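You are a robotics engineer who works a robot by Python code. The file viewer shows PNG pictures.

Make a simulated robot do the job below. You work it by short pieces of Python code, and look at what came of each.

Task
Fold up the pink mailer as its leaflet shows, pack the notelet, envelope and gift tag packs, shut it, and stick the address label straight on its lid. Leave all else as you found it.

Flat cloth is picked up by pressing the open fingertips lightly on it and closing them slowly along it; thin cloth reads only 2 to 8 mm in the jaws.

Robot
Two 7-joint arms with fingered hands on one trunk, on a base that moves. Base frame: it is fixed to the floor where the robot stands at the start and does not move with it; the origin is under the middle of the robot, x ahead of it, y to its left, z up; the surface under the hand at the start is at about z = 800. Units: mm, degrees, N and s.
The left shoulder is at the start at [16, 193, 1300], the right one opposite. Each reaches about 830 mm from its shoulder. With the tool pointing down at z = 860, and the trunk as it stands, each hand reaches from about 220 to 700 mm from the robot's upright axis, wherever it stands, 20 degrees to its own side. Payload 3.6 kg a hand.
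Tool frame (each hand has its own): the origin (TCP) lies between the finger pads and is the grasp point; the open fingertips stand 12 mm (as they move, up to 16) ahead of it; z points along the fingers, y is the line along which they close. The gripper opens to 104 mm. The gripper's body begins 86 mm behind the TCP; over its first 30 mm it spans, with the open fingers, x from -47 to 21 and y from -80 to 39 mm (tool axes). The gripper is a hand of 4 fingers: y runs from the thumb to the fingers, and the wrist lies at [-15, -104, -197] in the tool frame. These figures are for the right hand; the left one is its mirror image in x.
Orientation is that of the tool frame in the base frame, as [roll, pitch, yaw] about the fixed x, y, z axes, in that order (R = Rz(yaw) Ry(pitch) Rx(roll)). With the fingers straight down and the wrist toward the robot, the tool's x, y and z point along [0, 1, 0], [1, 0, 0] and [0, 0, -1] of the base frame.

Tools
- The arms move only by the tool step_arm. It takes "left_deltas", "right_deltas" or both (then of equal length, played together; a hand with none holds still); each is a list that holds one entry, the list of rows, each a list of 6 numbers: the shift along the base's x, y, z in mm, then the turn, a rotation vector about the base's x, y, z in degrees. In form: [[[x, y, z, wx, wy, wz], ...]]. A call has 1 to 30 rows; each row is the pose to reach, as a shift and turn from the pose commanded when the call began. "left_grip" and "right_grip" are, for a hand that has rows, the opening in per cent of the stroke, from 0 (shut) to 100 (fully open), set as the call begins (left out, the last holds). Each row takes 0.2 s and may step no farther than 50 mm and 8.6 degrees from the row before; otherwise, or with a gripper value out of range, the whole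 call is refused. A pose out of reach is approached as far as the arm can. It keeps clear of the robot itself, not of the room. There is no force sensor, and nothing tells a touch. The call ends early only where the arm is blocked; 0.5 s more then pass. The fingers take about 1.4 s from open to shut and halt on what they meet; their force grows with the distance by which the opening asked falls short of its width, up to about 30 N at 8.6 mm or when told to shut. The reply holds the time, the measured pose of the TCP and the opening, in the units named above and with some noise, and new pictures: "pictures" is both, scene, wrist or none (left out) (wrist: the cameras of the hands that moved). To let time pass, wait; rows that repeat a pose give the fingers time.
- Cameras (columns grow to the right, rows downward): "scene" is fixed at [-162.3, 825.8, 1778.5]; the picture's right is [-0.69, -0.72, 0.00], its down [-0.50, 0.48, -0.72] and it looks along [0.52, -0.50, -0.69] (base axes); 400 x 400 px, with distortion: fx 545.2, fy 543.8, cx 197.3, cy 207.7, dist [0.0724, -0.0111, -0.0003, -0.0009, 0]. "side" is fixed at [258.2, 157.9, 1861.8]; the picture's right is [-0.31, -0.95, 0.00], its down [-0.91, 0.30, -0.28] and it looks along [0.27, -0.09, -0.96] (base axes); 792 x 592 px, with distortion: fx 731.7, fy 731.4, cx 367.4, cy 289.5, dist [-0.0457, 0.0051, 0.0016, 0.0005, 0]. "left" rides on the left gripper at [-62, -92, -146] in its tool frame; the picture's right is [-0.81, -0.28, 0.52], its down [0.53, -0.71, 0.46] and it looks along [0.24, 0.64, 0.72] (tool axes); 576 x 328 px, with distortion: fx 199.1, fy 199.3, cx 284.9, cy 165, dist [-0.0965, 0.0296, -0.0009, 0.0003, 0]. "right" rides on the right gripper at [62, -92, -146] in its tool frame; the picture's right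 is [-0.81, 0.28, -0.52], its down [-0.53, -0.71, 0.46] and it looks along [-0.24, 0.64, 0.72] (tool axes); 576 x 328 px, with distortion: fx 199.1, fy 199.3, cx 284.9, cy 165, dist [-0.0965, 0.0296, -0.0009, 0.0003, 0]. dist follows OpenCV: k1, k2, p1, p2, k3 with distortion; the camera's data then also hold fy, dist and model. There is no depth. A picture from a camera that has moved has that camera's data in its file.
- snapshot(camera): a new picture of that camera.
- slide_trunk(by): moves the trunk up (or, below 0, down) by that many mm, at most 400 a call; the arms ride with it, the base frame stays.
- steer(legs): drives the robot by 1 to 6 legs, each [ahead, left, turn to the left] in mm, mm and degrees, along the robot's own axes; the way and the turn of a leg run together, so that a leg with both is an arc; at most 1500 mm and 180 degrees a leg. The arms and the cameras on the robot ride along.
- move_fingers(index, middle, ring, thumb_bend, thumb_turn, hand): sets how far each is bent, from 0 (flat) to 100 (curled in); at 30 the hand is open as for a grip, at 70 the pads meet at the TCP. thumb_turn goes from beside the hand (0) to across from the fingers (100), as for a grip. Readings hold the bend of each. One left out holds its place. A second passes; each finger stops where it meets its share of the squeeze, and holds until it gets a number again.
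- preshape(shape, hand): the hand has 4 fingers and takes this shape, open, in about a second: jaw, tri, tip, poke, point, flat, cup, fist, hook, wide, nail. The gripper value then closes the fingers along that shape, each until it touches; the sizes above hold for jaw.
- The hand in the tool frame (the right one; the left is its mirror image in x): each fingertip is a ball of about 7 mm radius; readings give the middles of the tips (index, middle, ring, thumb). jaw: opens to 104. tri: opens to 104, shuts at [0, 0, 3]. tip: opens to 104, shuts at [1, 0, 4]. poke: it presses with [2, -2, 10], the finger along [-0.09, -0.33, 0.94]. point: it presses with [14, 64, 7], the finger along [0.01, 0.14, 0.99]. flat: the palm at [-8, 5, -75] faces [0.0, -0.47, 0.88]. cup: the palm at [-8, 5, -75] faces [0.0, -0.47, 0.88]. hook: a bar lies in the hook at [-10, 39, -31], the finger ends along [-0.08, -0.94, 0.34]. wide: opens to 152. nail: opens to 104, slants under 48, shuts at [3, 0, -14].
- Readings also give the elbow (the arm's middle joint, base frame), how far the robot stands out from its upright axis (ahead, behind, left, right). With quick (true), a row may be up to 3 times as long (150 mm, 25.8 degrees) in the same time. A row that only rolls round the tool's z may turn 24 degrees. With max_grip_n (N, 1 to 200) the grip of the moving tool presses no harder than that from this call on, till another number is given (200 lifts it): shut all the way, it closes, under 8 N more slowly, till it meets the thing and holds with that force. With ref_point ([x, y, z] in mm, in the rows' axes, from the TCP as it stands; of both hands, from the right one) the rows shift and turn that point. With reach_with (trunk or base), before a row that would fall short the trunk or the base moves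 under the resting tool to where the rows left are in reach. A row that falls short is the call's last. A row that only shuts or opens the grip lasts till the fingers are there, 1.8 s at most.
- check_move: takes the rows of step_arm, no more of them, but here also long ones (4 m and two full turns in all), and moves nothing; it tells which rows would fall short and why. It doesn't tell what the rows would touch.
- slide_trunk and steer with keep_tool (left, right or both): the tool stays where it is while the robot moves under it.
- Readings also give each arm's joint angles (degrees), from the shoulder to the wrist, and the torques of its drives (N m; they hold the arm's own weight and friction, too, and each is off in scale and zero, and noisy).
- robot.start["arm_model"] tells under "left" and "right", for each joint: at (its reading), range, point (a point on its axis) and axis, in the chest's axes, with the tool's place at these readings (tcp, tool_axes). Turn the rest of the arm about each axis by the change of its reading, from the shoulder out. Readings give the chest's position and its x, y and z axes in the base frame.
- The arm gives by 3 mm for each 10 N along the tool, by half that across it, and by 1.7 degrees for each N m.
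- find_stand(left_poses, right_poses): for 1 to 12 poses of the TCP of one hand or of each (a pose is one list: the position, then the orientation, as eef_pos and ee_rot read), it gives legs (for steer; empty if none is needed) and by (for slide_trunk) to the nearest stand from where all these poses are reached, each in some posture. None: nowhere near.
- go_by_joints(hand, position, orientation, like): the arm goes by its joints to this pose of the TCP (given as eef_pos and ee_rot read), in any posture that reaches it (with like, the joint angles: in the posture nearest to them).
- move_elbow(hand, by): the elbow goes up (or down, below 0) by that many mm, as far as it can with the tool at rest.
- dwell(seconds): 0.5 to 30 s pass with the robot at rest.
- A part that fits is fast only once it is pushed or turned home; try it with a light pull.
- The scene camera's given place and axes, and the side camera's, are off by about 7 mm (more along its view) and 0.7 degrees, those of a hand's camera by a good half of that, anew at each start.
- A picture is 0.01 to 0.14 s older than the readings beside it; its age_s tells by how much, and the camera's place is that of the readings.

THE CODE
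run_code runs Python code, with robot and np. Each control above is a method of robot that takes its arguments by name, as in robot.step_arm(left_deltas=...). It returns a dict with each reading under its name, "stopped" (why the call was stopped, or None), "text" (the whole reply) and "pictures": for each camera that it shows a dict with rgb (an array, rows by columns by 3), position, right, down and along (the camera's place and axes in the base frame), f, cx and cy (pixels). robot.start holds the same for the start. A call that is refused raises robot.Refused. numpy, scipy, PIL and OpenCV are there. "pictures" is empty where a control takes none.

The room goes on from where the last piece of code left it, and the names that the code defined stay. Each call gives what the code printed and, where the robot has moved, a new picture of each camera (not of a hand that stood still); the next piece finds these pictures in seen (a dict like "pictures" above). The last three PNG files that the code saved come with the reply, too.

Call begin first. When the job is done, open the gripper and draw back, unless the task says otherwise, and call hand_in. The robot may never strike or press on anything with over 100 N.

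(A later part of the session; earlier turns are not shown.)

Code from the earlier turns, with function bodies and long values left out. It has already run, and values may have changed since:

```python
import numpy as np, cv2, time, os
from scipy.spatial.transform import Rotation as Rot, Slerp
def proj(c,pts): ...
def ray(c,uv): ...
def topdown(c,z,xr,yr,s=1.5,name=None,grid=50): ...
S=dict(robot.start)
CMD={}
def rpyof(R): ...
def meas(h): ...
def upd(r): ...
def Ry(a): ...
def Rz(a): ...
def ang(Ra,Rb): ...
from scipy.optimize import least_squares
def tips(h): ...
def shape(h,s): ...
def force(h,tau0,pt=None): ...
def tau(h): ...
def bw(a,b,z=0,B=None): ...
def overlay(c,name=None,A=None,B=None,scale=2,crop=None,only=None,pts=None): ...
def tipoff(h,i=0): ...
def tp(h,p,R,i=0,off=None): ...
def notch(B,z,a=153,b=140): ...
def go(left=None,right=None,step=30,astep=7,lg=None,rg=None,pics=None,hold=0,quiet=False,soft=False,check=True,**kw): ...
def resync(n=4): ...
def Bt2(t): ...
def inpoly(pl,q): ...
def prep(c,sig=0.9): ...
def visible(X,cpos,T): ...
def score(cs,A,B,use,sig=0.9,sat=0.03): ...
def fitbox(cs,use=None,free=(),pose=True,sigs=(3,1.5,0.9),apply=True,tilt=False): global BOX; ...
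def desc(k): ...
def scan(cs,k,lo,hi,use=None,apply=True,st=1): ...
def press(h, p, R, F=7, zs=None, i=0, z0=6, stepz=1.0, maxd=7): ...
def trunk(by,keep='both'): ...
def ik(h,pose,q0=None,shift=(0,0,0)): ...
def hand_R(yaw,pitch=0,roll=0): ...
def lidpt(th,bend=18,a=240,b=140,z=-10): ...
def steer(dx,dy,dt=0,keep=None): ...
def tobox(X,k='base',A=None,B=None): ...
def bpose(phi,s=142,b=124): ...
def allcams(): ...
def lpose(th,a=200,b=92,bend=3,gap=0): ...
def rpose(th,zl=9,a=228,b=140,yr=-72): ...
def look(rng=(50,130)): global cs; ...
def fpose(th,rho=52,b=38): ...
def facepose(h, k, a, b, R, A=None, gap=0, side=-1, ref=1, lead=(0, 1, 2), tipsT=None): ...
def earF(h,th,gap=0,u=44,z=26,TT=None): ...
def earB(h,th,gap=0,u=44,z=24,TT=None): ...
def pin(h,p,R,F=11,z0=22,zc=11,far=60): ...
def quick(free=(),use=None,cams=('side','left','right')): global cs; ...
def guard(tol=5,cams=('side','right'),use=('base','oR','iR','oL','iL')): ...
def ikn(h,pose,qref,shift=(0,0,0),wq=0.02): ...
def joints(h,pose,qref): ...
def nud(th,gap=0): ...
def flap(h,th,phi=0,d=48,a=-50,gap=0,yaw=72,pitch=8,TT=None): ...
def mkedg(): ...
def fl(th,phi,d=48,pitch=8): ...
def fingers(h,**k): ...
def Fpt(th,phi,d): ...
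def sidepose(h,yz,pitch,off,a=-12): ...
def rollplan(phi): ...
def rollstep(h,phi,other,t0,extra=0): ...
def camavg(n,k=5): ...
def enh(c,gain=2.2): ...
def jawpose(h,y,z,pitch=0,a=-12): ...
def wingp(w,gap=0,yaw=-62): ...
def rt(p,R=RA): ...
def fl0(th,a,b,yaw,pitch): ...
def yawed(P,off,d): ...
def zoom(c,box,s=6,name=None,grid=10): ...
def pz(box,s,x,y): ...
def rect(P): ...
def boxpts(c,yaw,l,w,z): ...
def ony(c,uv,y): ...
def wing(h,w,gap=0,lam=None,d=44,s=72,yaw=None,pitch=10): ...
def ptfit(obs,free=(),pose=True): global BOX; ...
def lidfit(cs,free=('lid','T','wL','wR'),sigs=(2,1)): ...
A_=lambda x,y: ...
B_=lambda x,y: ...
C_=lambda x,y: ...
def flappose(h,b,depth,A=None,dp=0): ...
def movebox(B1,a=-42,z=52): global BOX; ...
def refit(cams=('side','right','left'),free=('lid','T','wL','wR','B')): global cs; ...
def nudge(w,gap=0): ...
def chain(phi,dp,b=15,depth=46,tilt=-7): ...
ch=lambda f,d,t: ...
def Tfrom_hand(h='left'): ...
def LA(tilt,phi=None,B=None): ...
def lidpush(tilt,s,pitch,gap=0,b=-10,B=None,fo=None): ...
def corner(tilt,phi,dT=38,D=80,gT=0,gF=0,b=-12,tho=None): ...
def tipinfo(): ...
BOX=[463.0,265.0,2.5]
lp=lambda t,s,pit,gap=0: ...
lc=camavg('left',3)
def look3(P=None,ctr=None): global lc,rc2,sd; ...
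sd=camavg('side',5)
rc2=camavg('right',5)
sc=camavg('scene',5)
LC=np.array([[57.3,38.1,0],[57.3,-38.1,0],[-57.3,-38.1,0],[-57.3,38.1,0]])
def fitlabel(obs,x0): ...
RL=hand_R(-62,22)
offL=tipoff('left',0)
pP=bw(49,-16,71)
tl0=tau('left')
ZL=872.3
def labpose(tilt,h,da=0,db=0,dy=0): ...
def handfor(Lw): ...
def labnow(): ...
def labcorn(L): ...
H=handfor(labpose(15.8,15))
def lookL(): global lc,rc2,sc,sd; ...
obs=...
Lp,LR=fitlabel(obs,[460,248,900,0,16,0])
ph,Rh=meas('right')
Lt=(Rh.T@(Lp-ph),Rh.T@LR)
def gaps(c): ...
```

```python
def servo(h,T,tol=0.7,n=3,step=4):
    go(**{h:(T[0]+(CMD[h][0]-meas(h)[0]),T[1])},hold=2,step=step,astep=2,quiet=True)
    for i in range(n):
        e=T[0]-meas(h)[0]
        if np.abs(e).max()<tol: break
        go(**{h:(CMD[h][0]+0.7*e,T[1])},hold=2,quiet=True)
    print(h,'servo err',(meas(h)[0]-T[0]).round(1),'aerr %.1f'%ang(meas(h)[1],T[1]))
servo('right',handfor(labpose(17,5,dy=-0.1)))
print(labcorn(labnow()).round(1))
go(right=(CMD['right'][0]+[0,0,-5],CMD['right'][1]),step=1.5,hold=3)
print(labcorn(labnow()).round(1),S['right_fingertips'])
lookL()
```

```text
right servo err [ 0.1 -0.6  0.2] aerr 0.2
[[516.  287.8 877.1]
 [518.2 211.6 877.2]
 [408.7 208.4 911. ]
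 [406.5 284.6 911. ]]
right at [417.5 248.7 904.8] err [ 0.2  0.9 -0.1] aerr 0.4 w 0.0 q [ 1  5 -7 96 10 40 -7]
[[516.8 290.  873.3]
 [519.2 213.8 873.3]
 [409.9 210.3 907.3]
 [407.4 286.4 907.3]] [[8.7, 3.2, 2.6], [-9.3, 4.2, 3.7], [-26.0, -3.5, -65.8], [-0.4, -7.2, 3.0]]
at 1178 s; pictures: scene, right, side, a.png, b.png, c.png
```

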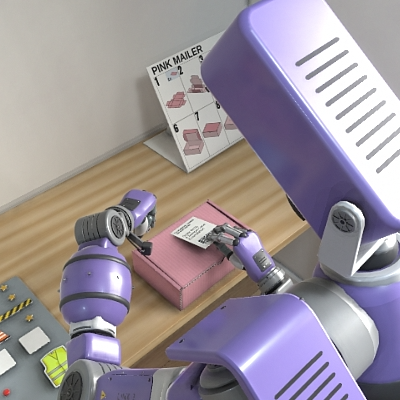

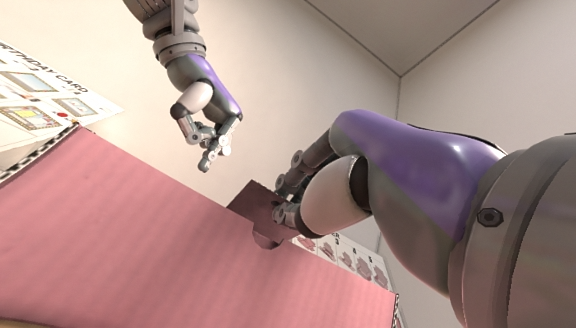

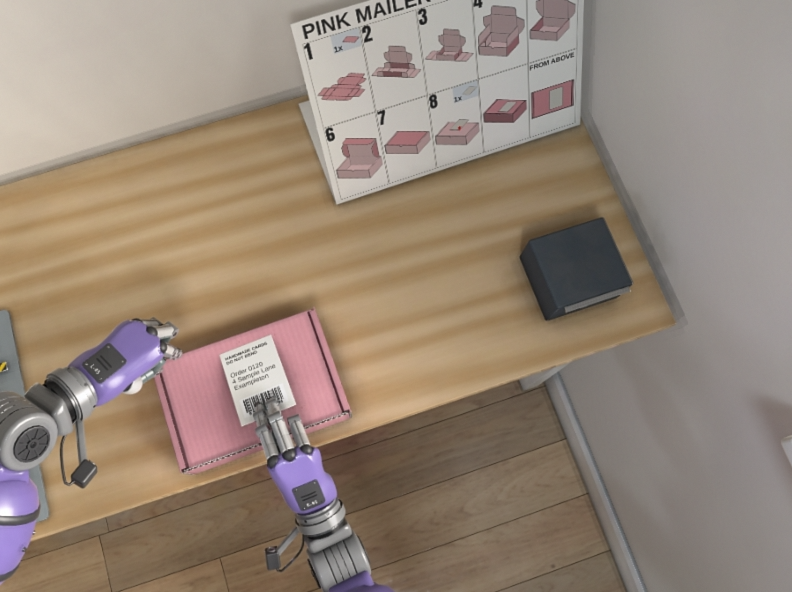

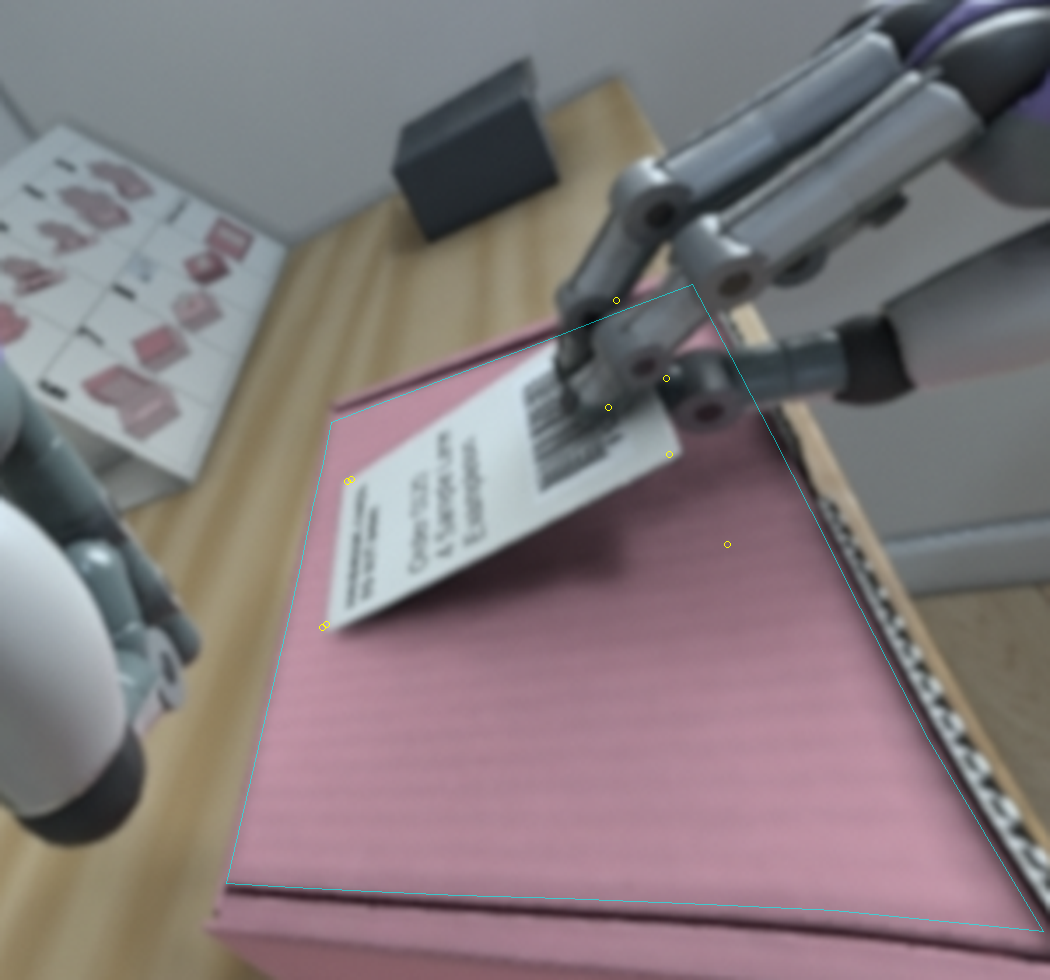

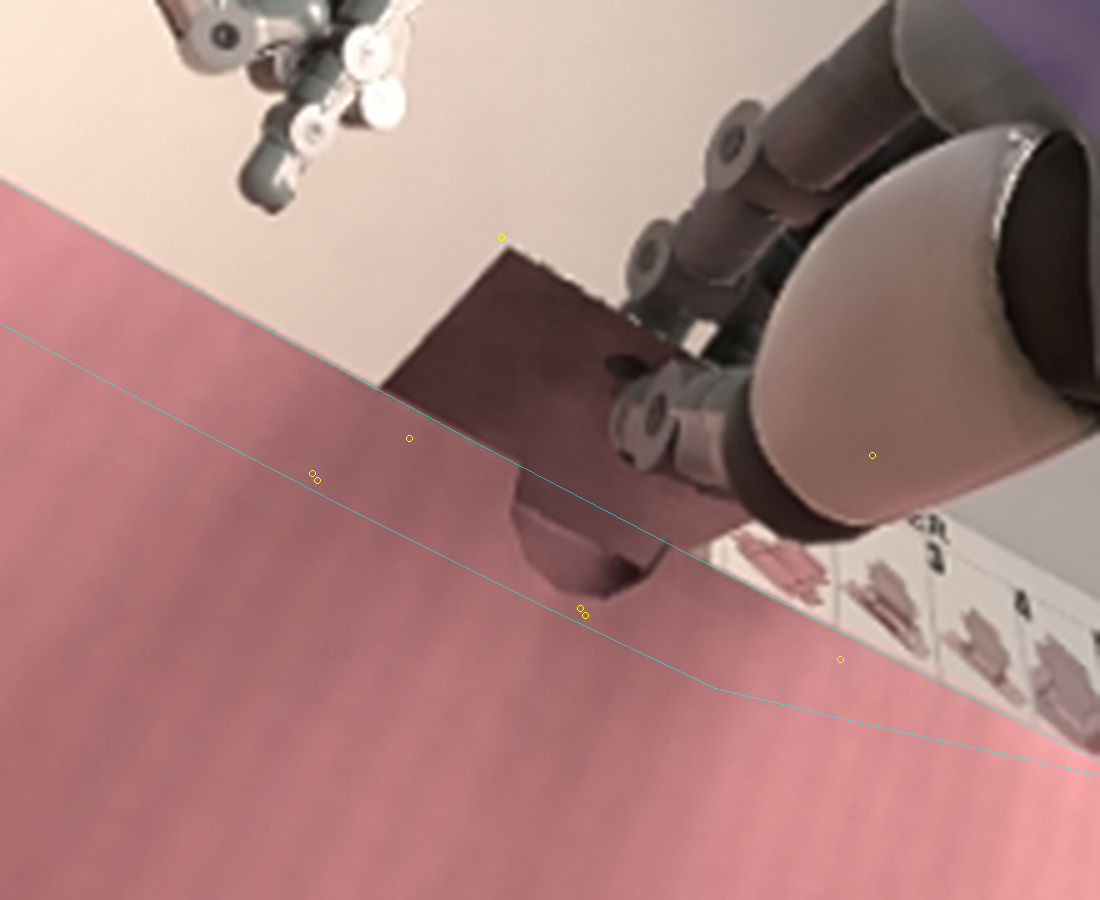

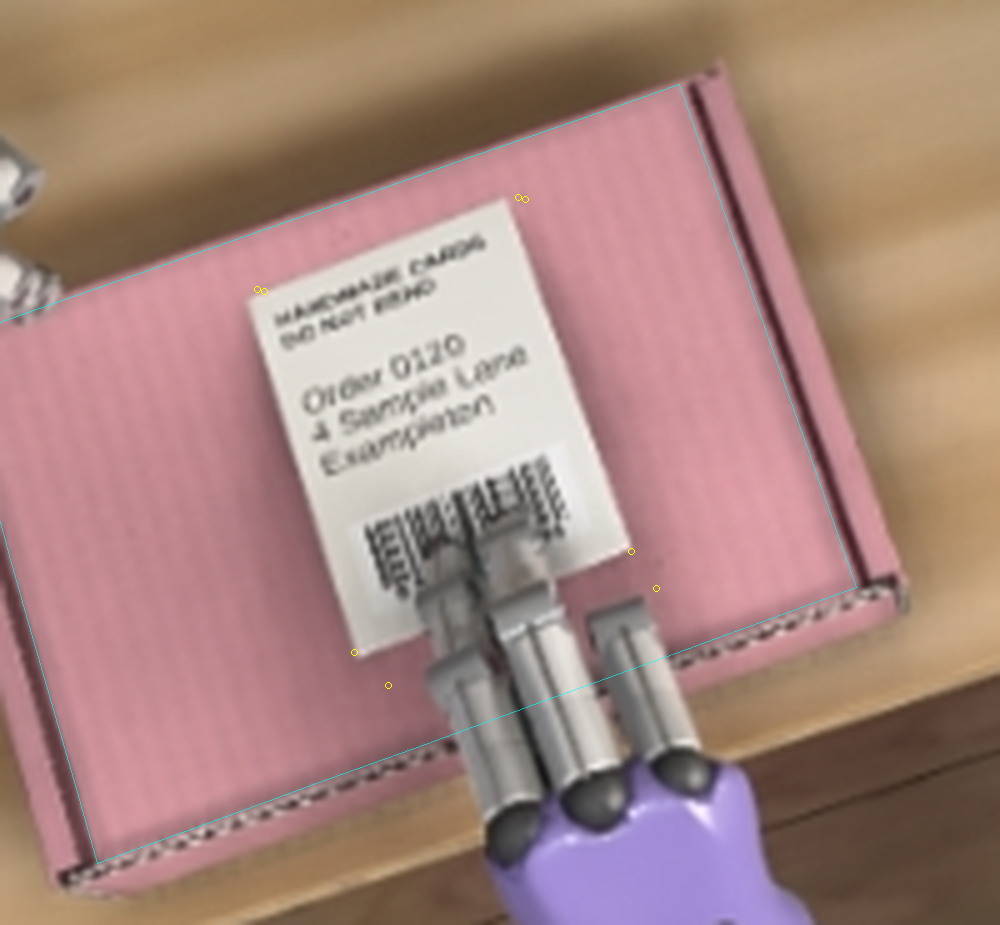

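```python
from scipy.ndimage import map_coordinates
def edgepts(c,L,edges,rng=5):
    G=c['rgb'].astype(float);G=G[...,1]*1.0-0.3*G[...,0];X=labcorn(L);ctr=proj(c,L[0]).ravel();out=[]
    for (i,j,ts) in edges:
        a,b=proj(c,X[i]).ravel(),proj(c,X[j]).ravel()
        for t in ts:
            P=X[i]+t*(X[j]-X[i]);uv=proj(c,P).ravel();d=(b-a)/np.linalg.norm(b-a);n=np.array([-d[1],d[0]])
            if n@(uv-ctr)<0: n=-n
            s=np.arange(-rng,rng+.01,.1);v=np.mean([map_coordinates(G,[(uv[1]+s*n[1]+k*d[1]),(uv[0]+s*n[0]+k*d[0])],order=3,mode='nearest') for k in(-1,0,1)],0)
            g=-np.gradient(v);k=g.argmax()
            if 2<k<len(s)-3: out.append((c,i,j,uv+s[k]*n))
    return out
def autolabel(L,cams,flat=False,near=(0.05,0.12,0.2,0.8,0.88,0.95),it=2):
    E=[(0,1,np.linspace(.08,.92,9)),(1,2,np.linspace(.06,.94,12)),(3,0,np.linspace(.06,.94,12)),(2,3,near)]
    x=np.r_[L[0],Rot.from_matrix(L[1]).as_euler('xyz',degrees=True)];x0=x.copy()
    mk=lambda x:(x[:3],Rot.from_euler('xyz',x[3:6],degrees=True).as_matrix())
    for k in range(it):
        pts=sum([edgepts(c,mk(x),E,5 if k==0 else 3) for c in cams],[])
        rays=[ray(c,uv) for c,i,j,uv in pts]
        def f(x):
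            X=labcorn(mk(x));r=[]
            for (c,i,j,uv),(p,v) in zip(pts,rays):
                n=np.cross(v[0],X[j]-X[i]);r.append((X[i]-p)@n/np.linalg.norm(n))
            w=30 if flat else (0.05 if len(cams)>1 else 2)
            return np.r_[r,w*(x[2:5]-x0[2:5])]
        o=least_squares(f,x,loss='cauchy',f_scale=0.8);x=o.x
    c0=Rz(-BOX[2])@(x[:3]-bw(0,0,0))
    print('label',x.round(2),'box ab',c0[:2].round(1),'n',len(pts),'med',np.median(np.abs(o.fun[:-3])).round(2),'far z',labcorn(mk(x))[:2,2].round(1));return mk(x)
Lw=autolabel(labnow(),[sd]);Lw=autolabel(Lw,[sd,lc]);
```

```text
label [462.84 251.71 890.33   0.    17.04   3.85] box ab [  4.7 -14.8] n 39 med 0.09 far z [873.5 873.5]
label [462.67 251.73 890.33  -1.08  16.69   3.74] box ab [  4.5 -14.8] n 78 med 0.14 far z [873.2 874.6]
at 1178 s; pictures: none, as the robot has not moved
```

```python
def setLt(Lw):
    global Lt
    ph,Rh=CMD['right'];Lt=(Rh.T@(Lw[0]-ph),Rh.T@Lw[1])
def correct(Lw,dz=0):
    yaw=Rot.from_matrix(Lw[1]).as_euler('xyz',degrees=True)[2];Q=Rz(1.6-yaw)
    far=Lw[0]+Lw[1]@[57.3,0,0];T=bw(58.8,-18,0);T[2]=far[2]+dz
    p,R=CMD['right'];go(right=(T+Q@(p-far),Q@R),step=1.5,astep=0.8,hold=3)
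    return (T+Q@(Lw[0]-far),Q@Lw[1])
L1=correct(Lw)
sd=camavg('side',4);lc=camavg('left',3)
Lw=autolabel(L1,[sd,lc]);print(S['right_fingertips'])
upd(robot.dwell(seconds=1.5))
sd=camavg('side',4);lc=camavg('left',3)
Lw=autolabel(Lw,[sd,lc]);print(S['right_fingertips'])
```

```text
right at [416.5 246.3 904.6] err [-0.2 -0.2 -0.3] aerr 0.1 w 0.0 q [ 1  3 -6 96 10 40 -9]
label [462.26 248.75 889.81  -0.99  16.25   1.73] box ab [  4.  -17.8] n 77 med 0.14 far z [873.1 874.4]
[[8.7, 3.2, 2.6], [-9.3, 4.2, 3.7], [-26.0, -3.5, -65.8], [-0.4, -7.2, 3.0]]
label [462.24 248.79 889.85  -1.    16.19   1.62] box ab [  4.  -17.7] n 77 med 0.15 far z [873.2 874.5]
[[8.7, 3.2, 2.6], [-9.3, 4.2, 3.7], [-26.0, -3.5, -65.8], [-0.4, -7.2, 3.0]]
at 1180 s; pictures: scene, side
```

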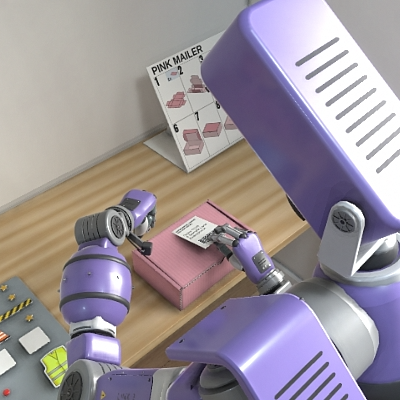

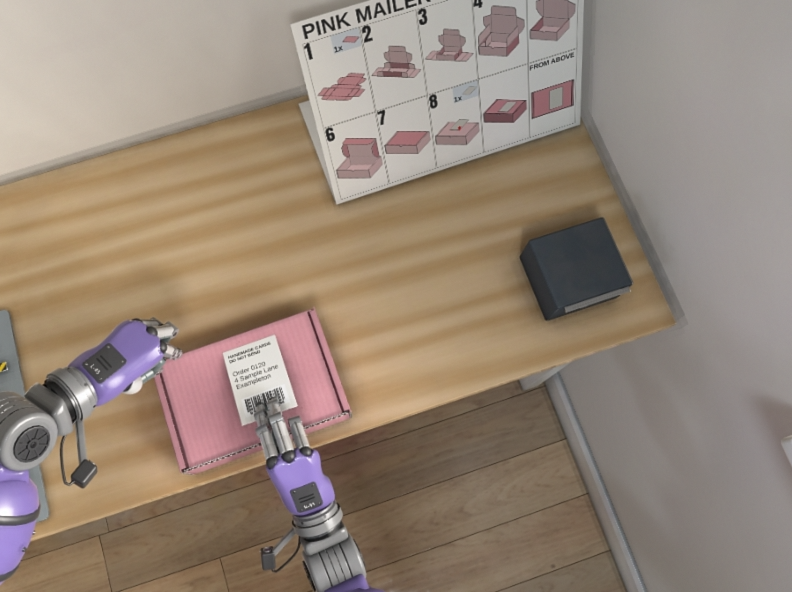

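```python
go(right=(CMD['right'][0]+[0,0,-2],CMD['right'][1]),step=1,hold=2)
sd=camavg('side',4);lc=camavg('left',3)
Lw=autolabel(Lw,[sd,lc])
pin_c=Lw[0]+Lw[1]@[57.3-10,0,7.2];print(pin_c)
offL=tipoff('left',0)
go(left=[tp('left',pin_c+[0,0,40],RL,off=offL),tp('left',pin_c+[0,0,10],RL,off=offL)],hold=2,step=15)
print(tips('left')[0]-pin_c,S['left_fingertips'][0])
offL=tipoff('left',0)
servo('left',tp('left',pin_c+[0,0,6],RL,off=offL),step=2)
print(tips('left')[0]-pin_c,S['left_fingertips'][0])
sd=camavg('side',4);Lw=autolabel(Lw,[sd])
lookL()
```

```text
right at [416.4 246.7 901.6] err [-0.3  0.2 -1.3] aerr 0.1 w 0.0 q [ 1  3 -6 95 10 40 -9]
label [462.35 248.77 888.92  -1.09  15.29   1.6 ] box ab [  4.1 -17.8] n 77 med 0.14 far z [873.1 874.5]
[509.85567598 250.23376575 883.3948643 ]
left at [512.4 254.8 895.3] err [ 1.5  1.2 -1.1] aerr 0.3 w 0.0 q [ 62   5 -50  73  56 -42 -26]
[1.51815467 1.18385464 8.92411496] [-2.5, 1.2, 3.7]
left servo err [ 0.4  0.1 -0.6] aerr 0.2
[0.41920845 0.09125746 5.41537488] [-2.5, 1.2, 3.7]
label [462.45 248.65 888.93  -0.97  15.34   1.47] box ab [  4.2 -17.9] n 34 med 0.15 far z [873.1 874.4]
at 1187 s; pictures: scene, left, side, a.png, b.png, c.png
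```

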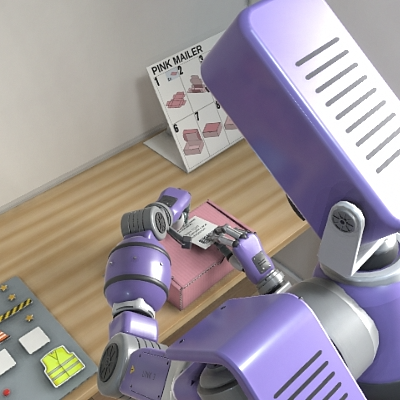

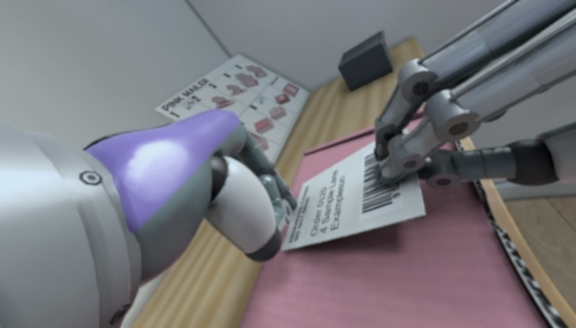

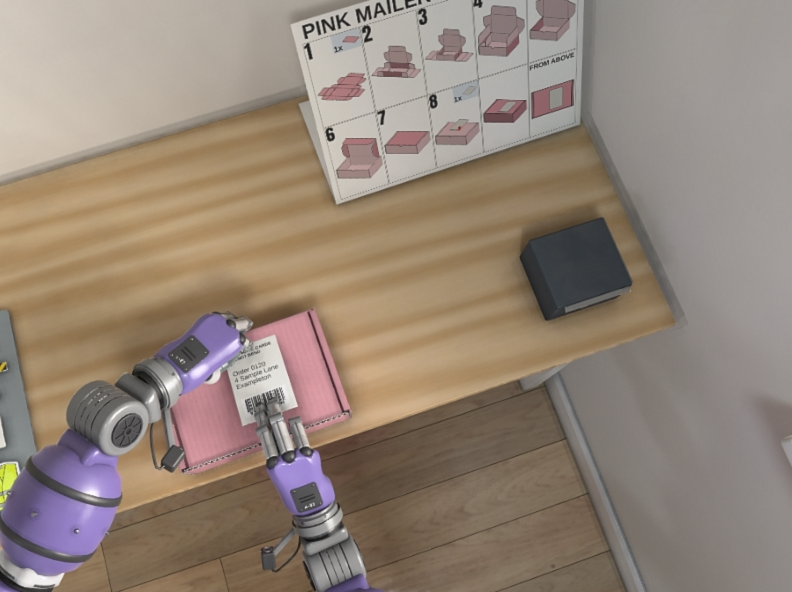

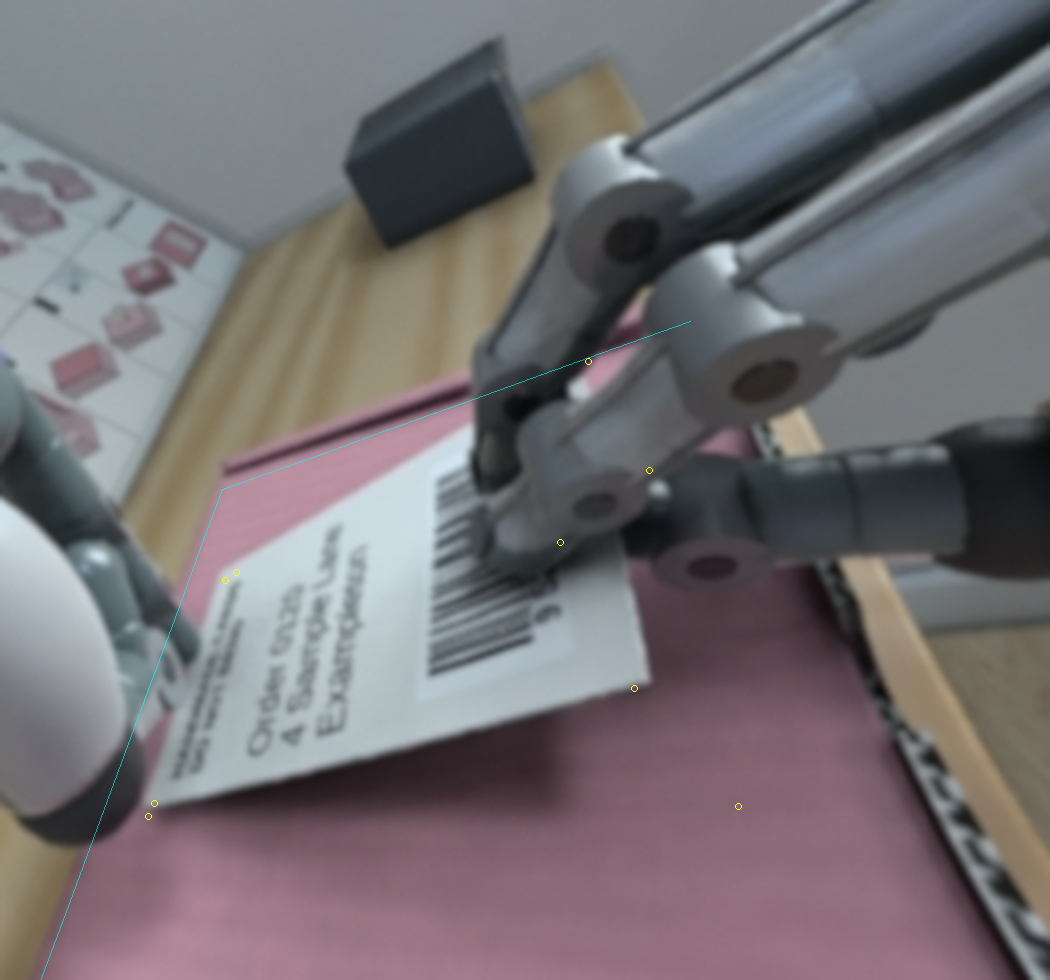

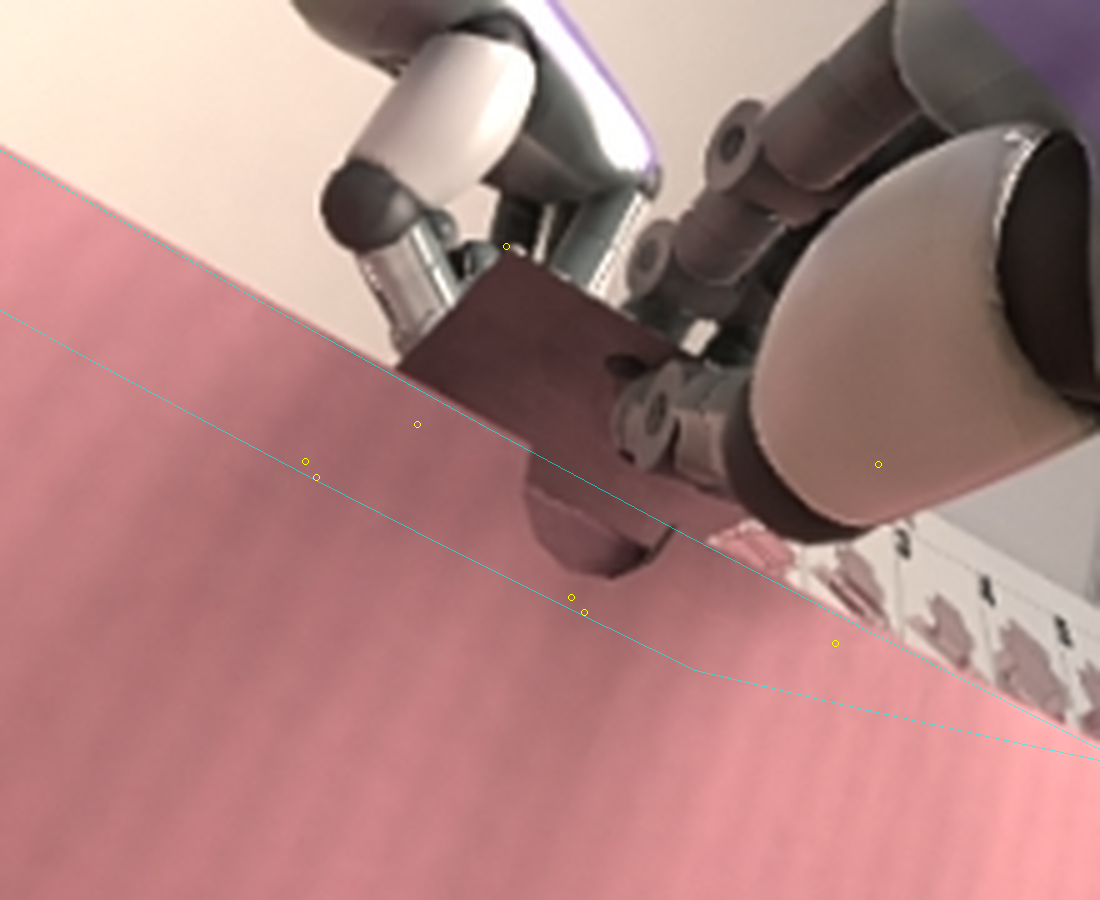

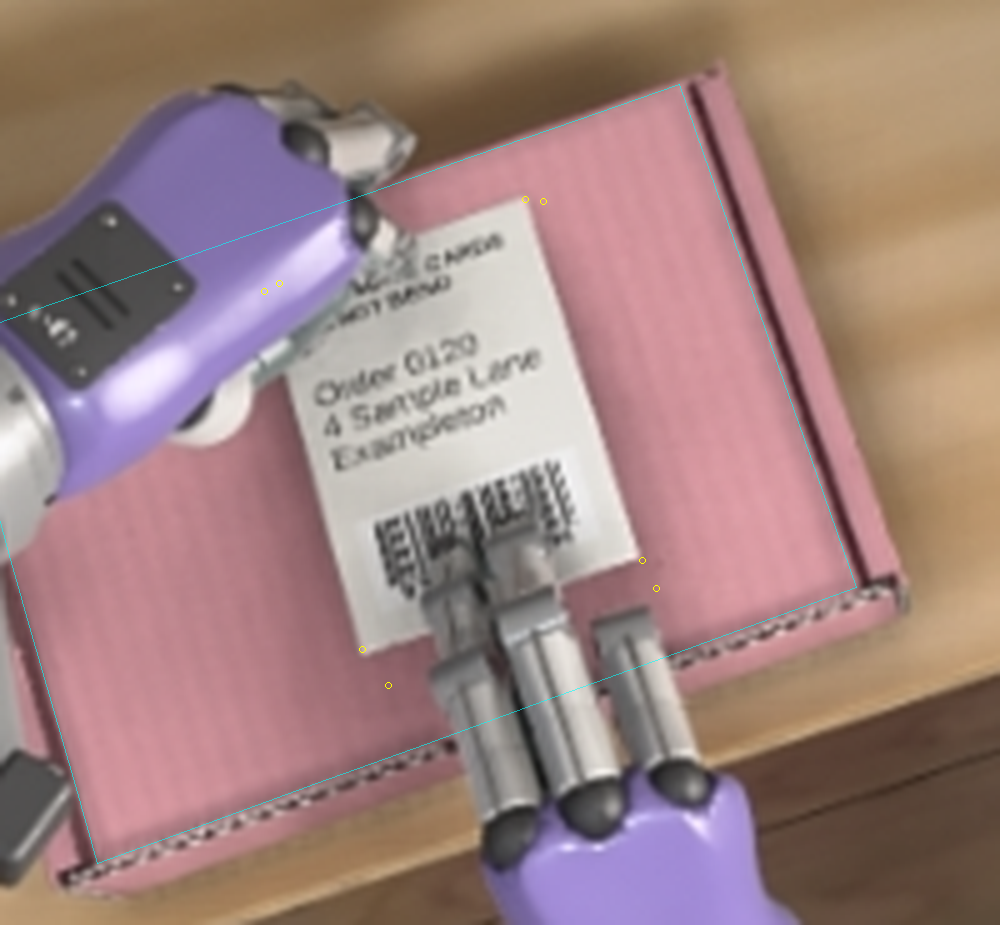

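```python
pl0=CMD['left'][0].copy();tl0=tau('left')
for d in [3,5,6,7,8,9]:
    go(left=(pl0+[0,0,-d],RL),hold=1,quiet=True,check=False,step=2);f=force('left',tl0)
    print(d,(tips('left')[0]-pin_c).round(1),f.round(1),S['left_fingertips'][0],S['right_fingertips'][3])
sd=camavg('side',4);lc=camavg('left',3);Lw=autolabel(Lw,[sd,lc])
```

```text
3 [ 0.7 -0.4  1.8] [-0.3  0.1  0.3] [-2.5, 1.2, 3.7] [-0.4, -7.2, 3.0]
5 [-1.8  0.9 -1.4] [-0.2  0.2  0.1] [-2.5, 1.2, 3.7] [-0.4, -7.2, 3.0]
6 [-0.6 -0.6  0.2] [-0.1 -0.2  0.1] [-2.5, 1.2, 3.7] [-0.4, -7.2, 3.0]
7 [-0.4 -1.1 -1. ] [ 1.5 -2.4  1.2] [-2.5, 1.2, 3.7] [-0.4, -7.2, 3.0]
8 [ 0.  -1.1 -1. ] [ 0.3 -1.8  2.9] [-2.5, 1.2, 3.7] [-0.4, -7.2, 3.0]
9 [ 0.7 -1.5  0.3] [ 1.7 -2.1  3.5] [-1.9, 2.8, 3.1] [-0.4, -7.2, 3.0]
label [ 4.6194e+02  2.4858e+02  8.8989e+02 -5.2000e-01  1.5730e+01  1.5900e+00] box ab [  3.7 -17.9] n 68 med 0.12 far z [874.  874.7]
at 1190 s; pictures: scene, left, side
```

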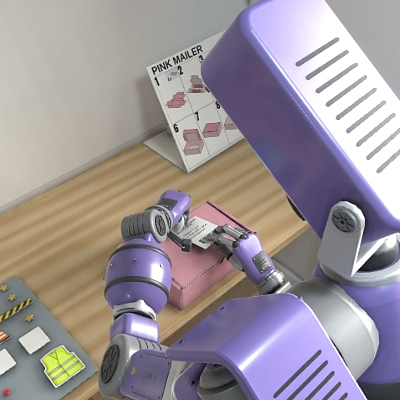

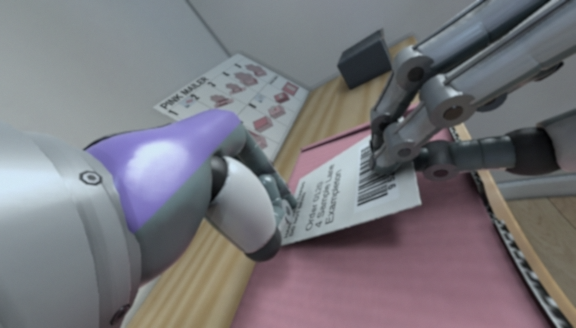

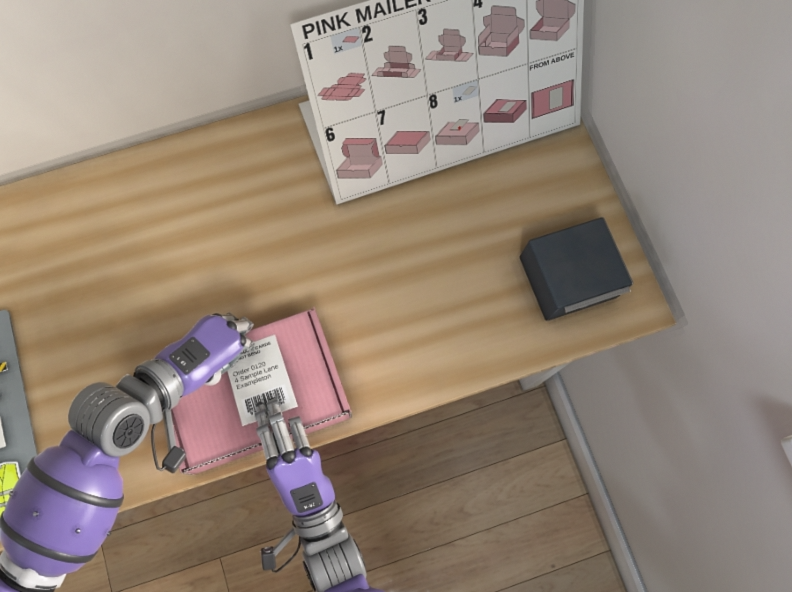

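```python
np.set_printoptions(suppress=True)
print(S['right_bend'])
fingers('right',index=56,middle=56);upd(robot.dwell(seconds=0.8))
print(S['right_bend'],S['right_fingertips'],force('left',tl0).round(1))
sd=camavg('side',4);lc=camavg('left',3);Lw=autolabel(Lw,[sd,lc])
overlay(lc,'a.png',scale=3.5,crop=(240,20,540,300),only=[],pts=labcorn(Lw));
```

```text
[71.0, 71.0, 100.0, 70.0, 100.0]
[60.0, 58.0, 100.0, 72.0, 100.0] [[10.0, 17.9, 3.0], [-7.6, 21.7, 5.0], [-26.0, -3.5, -65.8], [-0.4, -7.2, 3.0]] [ 1.5 -2.2  3.5]
label [462.16 248.64 890.69  -0.47  16.51   1.51] box ab [  3.9 -17.9] n 71 med 0.11 far z [874.1 874.7]
at 1192 s; pictures: scene, right, side, a.png
```

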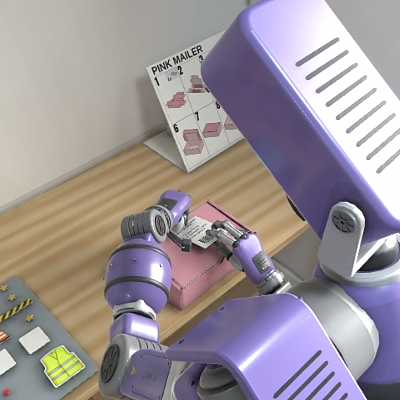

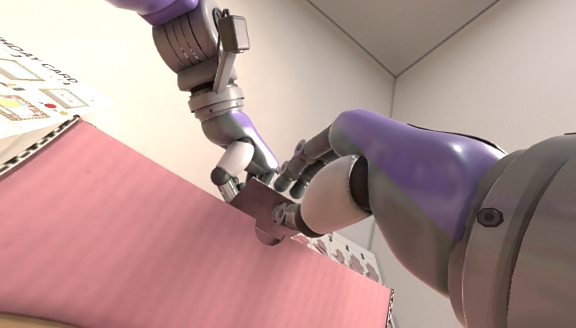

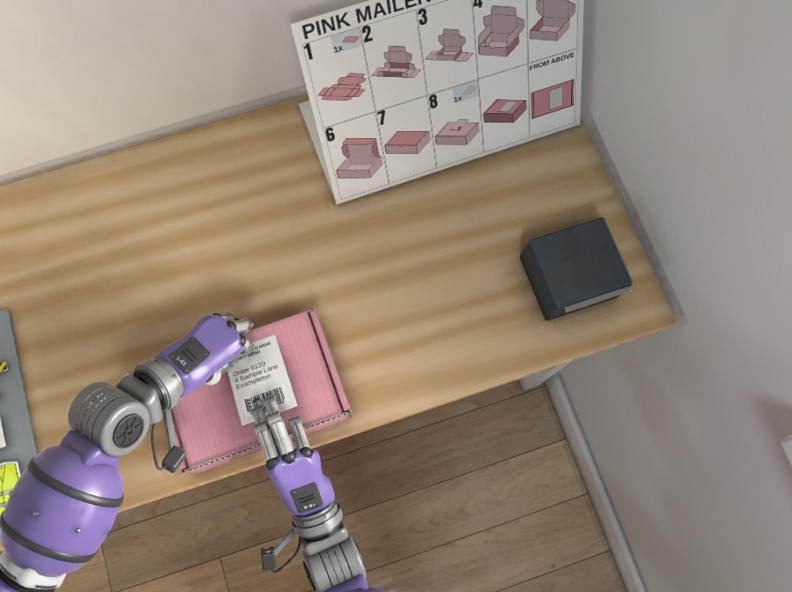

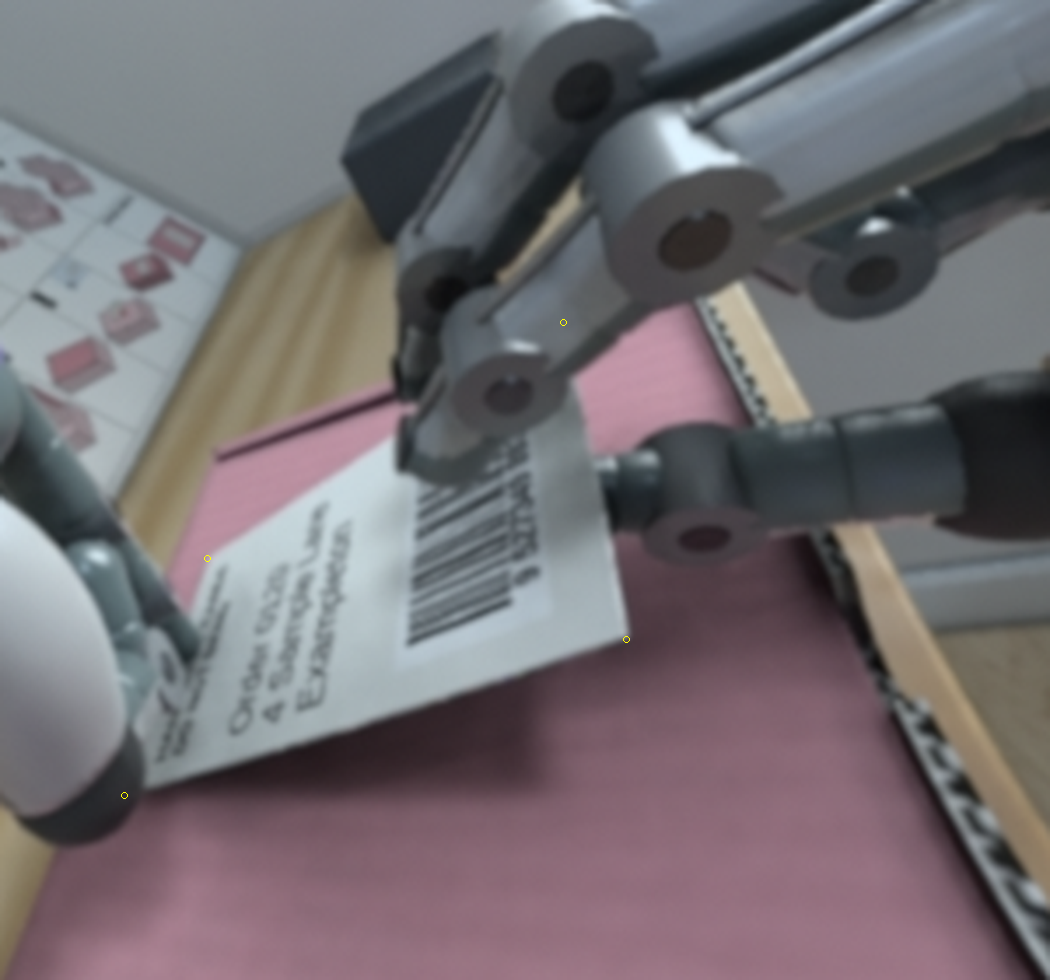

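```python
pr,Rr=CMD['right'];ax=Rz(BOX[2])@np.array([1,0,0.]);pl=CMD['left'][0].copy()
go(right=[(pr-8*ax+[0,0,-3],Rr)],left=[(pl+[0,0,-1],RL)],step=1.5,hold=1)
sd=camavg('side',3);lc=camavg('left',2);Lw=autolabel(Lw,[sd,lc]);print(force('left',tl0).round(1))
go(right=[(pr-24*ax+[0,0,-5],Rr)],left=[(pl+[0,0,-2],RL)],step=1.2,hold=2)
print(force('left',tl0).round(1),tips('left')[0].round(1))
Lf=labpose(0,1.5)
sd=camavg('side',3);lc=camavg('left',2);Lf=autolabel(Lf,[sd,lc])
overlay(lc,'a.png',scale=3.5,crop=(240,20,540,300),only=[],pts=labcorn(Lf));
overlay(sd,'c.png',scale=5,crop=(170,295,370,480),only=['lid'],pts=labcorn(Lf));
```

```text
left at [510.5 253.9 885.1] err [0.7 1.2 3.1] aerr 0.4 w 0.0 q [ 61   5 -50  72  57 -41 -28]
right at [409.8 246.1 900.9] err [ 1.1 -0.1  1. ] aerr 0.1 w 16.4 q [ 0  3 -6 95 10 41 -9]
label [459.06 249.71 888.47  -0.82  14.24   2.44] box ab [  0.8 -16.7] n 72 med 0.11 far z [873.8 874.9]
[ 2.5 -3.2  2.8]
left at [509.8 253.4 882.4] err [-0.   0.7  1.4] aerr 0.1 w 0.0 q [ 61   5 -50  71  57 -41 -28]
right at [393.2 245.  898. ] err [ 0.5 -0.8  0.1] aerr 0.1 w 17.4 q [-3  4 -6 96 10 43 -9]
[-1.9 -0.2  5.9] [504.5 255.7 879.6]
label [457.81 252.73 878.44   5.58   3.04   1.84] box ab [ -0.3 -13.7] n 64 med 0.5 far z [879.1 871.7]
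at 1198 s; pictures: scene, right, side, a.png, c.png
```

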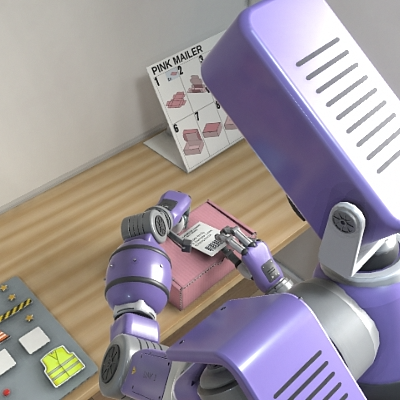

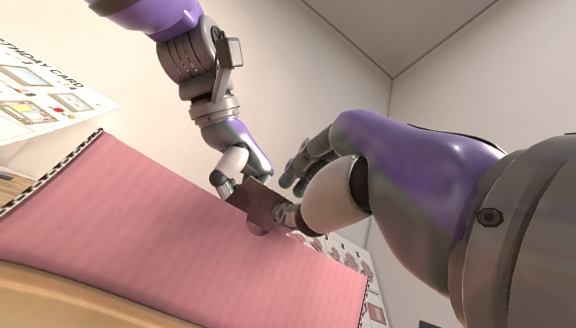

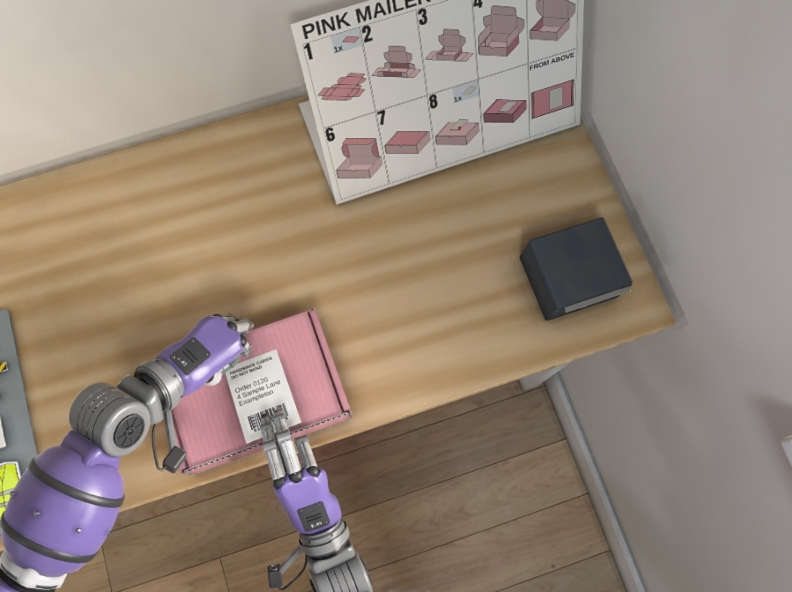

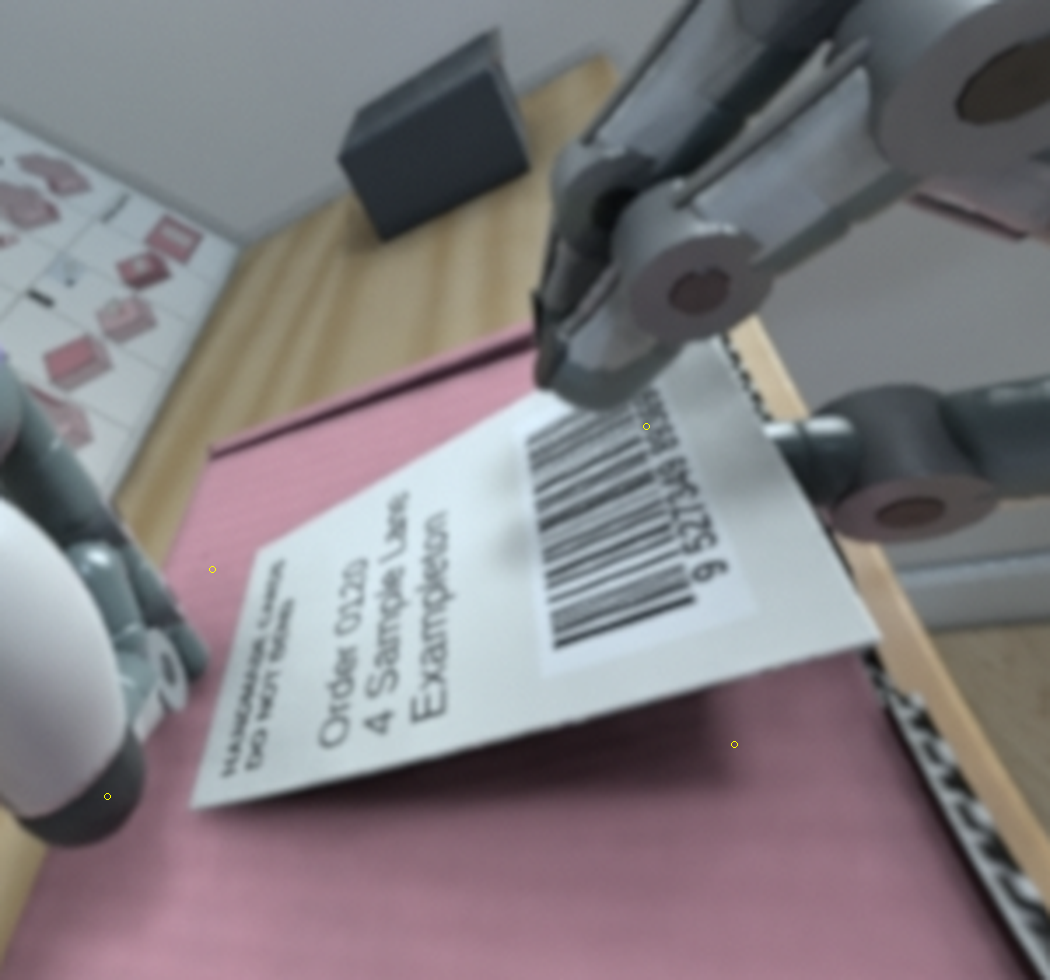

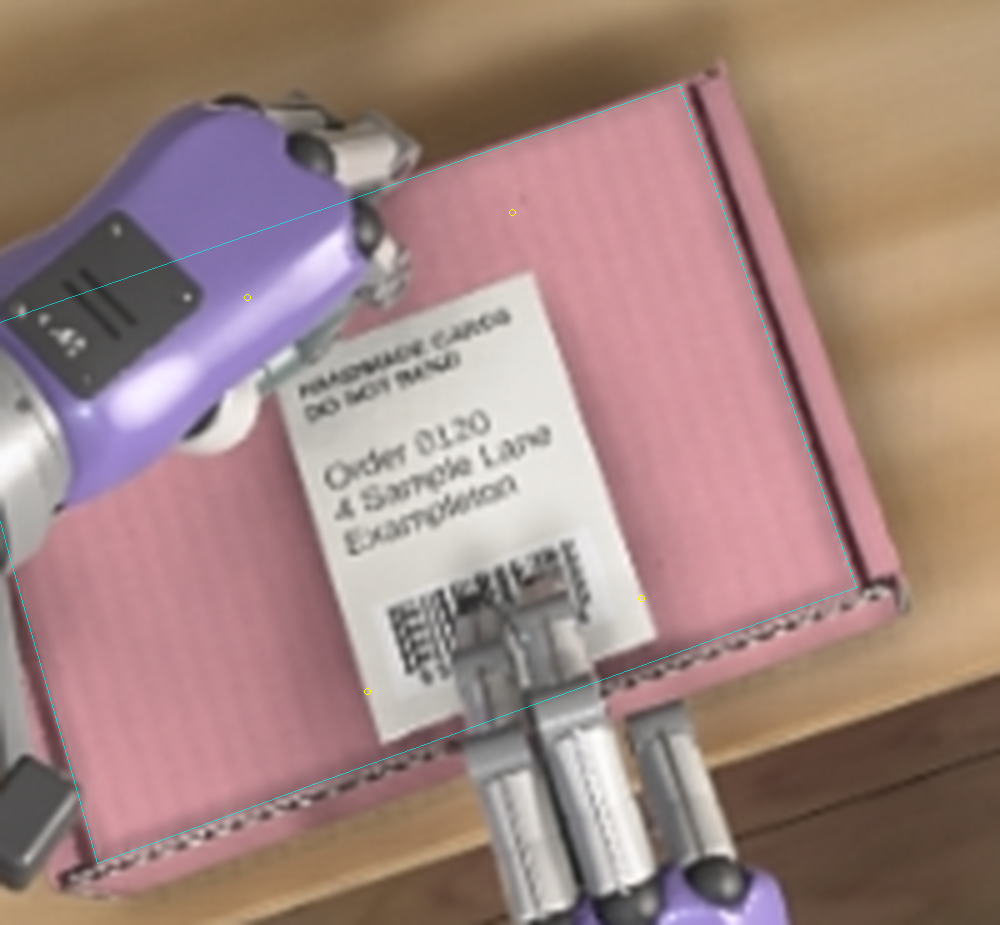

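```python
print(S['left_fingertips'],S['left_bend'],S['right_fingertips'],S['right_bend'],tips('right')[3])
L0=(np.array([441,251,887.]),Rz(3)@Ry(13))
sd=camavg('side',3);lc=camavg('left',2);Lw=autolabel(L0,[sd]);Lw=autolabel(Lw,[sd,lc])
print('thumb in label',(Lw[1].T@(tips('right')[3]-Lw[0])).round(1))
tl1=tau('left')
go(left=(CMD['left'][0]+[0,0,6],RL),step=2,hold=1);print(S['left_fingertips'][0],force('left',tl1).round(1))
go(left=(CMD['left'][0]+[0,10,20],RL),step=8,hold=2);print(S['left_fingertips'][0],force('left',tl1).round(1))
sd=camavg('side',3);lc=camavg('left',2);rc2=camavg('right',3);Lw=autolabel(Lw,[sd,lc])
print('thumb in label',(Lw[1].T@(tips('right')[3]-Lw[0])).round(1))
overlay(lc,'a.png',scale=3.5,crop=(240,20,540,300),only=[],pts=np.r_[labcorn(Lw),tips('right')[[3]]]);
overlay(rc2,'b.png',scale=8,crop=(215,150,335,260),only=[],pts=np.r_[labcorn(Lw),tips('right')[[3]]]);
```

```text
[[-3.6, -5.3, 0.9], [7.8, -3.2, -47.0], [25.7, -6.5, -55.5], [-6.1, -3.1, -40.9]] [73.0, 93.0, 95.0, 100.0, 100.0] [[6.0, 24.9, 4.5], [-11.2, 25.5, 4.1], [-26.0, -3.5, -65.8], [-0.6, -6.3, 2.6]] [55.0, 56.0, 100.0, 72.0, 100.0] [394.50239384 244.45994978 891.30506788]
label [440.76 251.65 886.99   0.02  13.7    2.8 ] box ab [-17.4 -14.2] n 39 med 0.12 far z [873.4 873.4]
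label [440.95 251.63 887.4   -0.49  13.77   2.82] box ab [-17.2 -14.3] n 77 med 0.16 far z [873.4 874.1]
thumb in label [-46.3  -4.8  -7.4]
left at [511.4 255.1 885.2] err [ 1.6  2.4 -1.8] aerr 0.2 w 0.0 q [ 61   5 -50  72  56 -41 -27]
[-3.6, -0.9, 3.4] [ 2.1 -0.3 -6.6]
left at [512.1 264.8 905. ] err [ 2.3  2.1 -2. ] aerr 0.3 w 0.0 q [ 62   7 -49  76  56 -44 -25]
[-2.8, -0.4, 3.3] [ 2.  -0.3 -5.6]
label [441.37 251.33 886.91  -1.13  13.64   3.3 ] box ab [-16.8 -14.6] n 76 med 0.18 far z [872.7 874.1]
thumb in label [-46.4  -4.5  -6.9]
at 1201 s; pictures: scene, left, side, a.png, b.png
```

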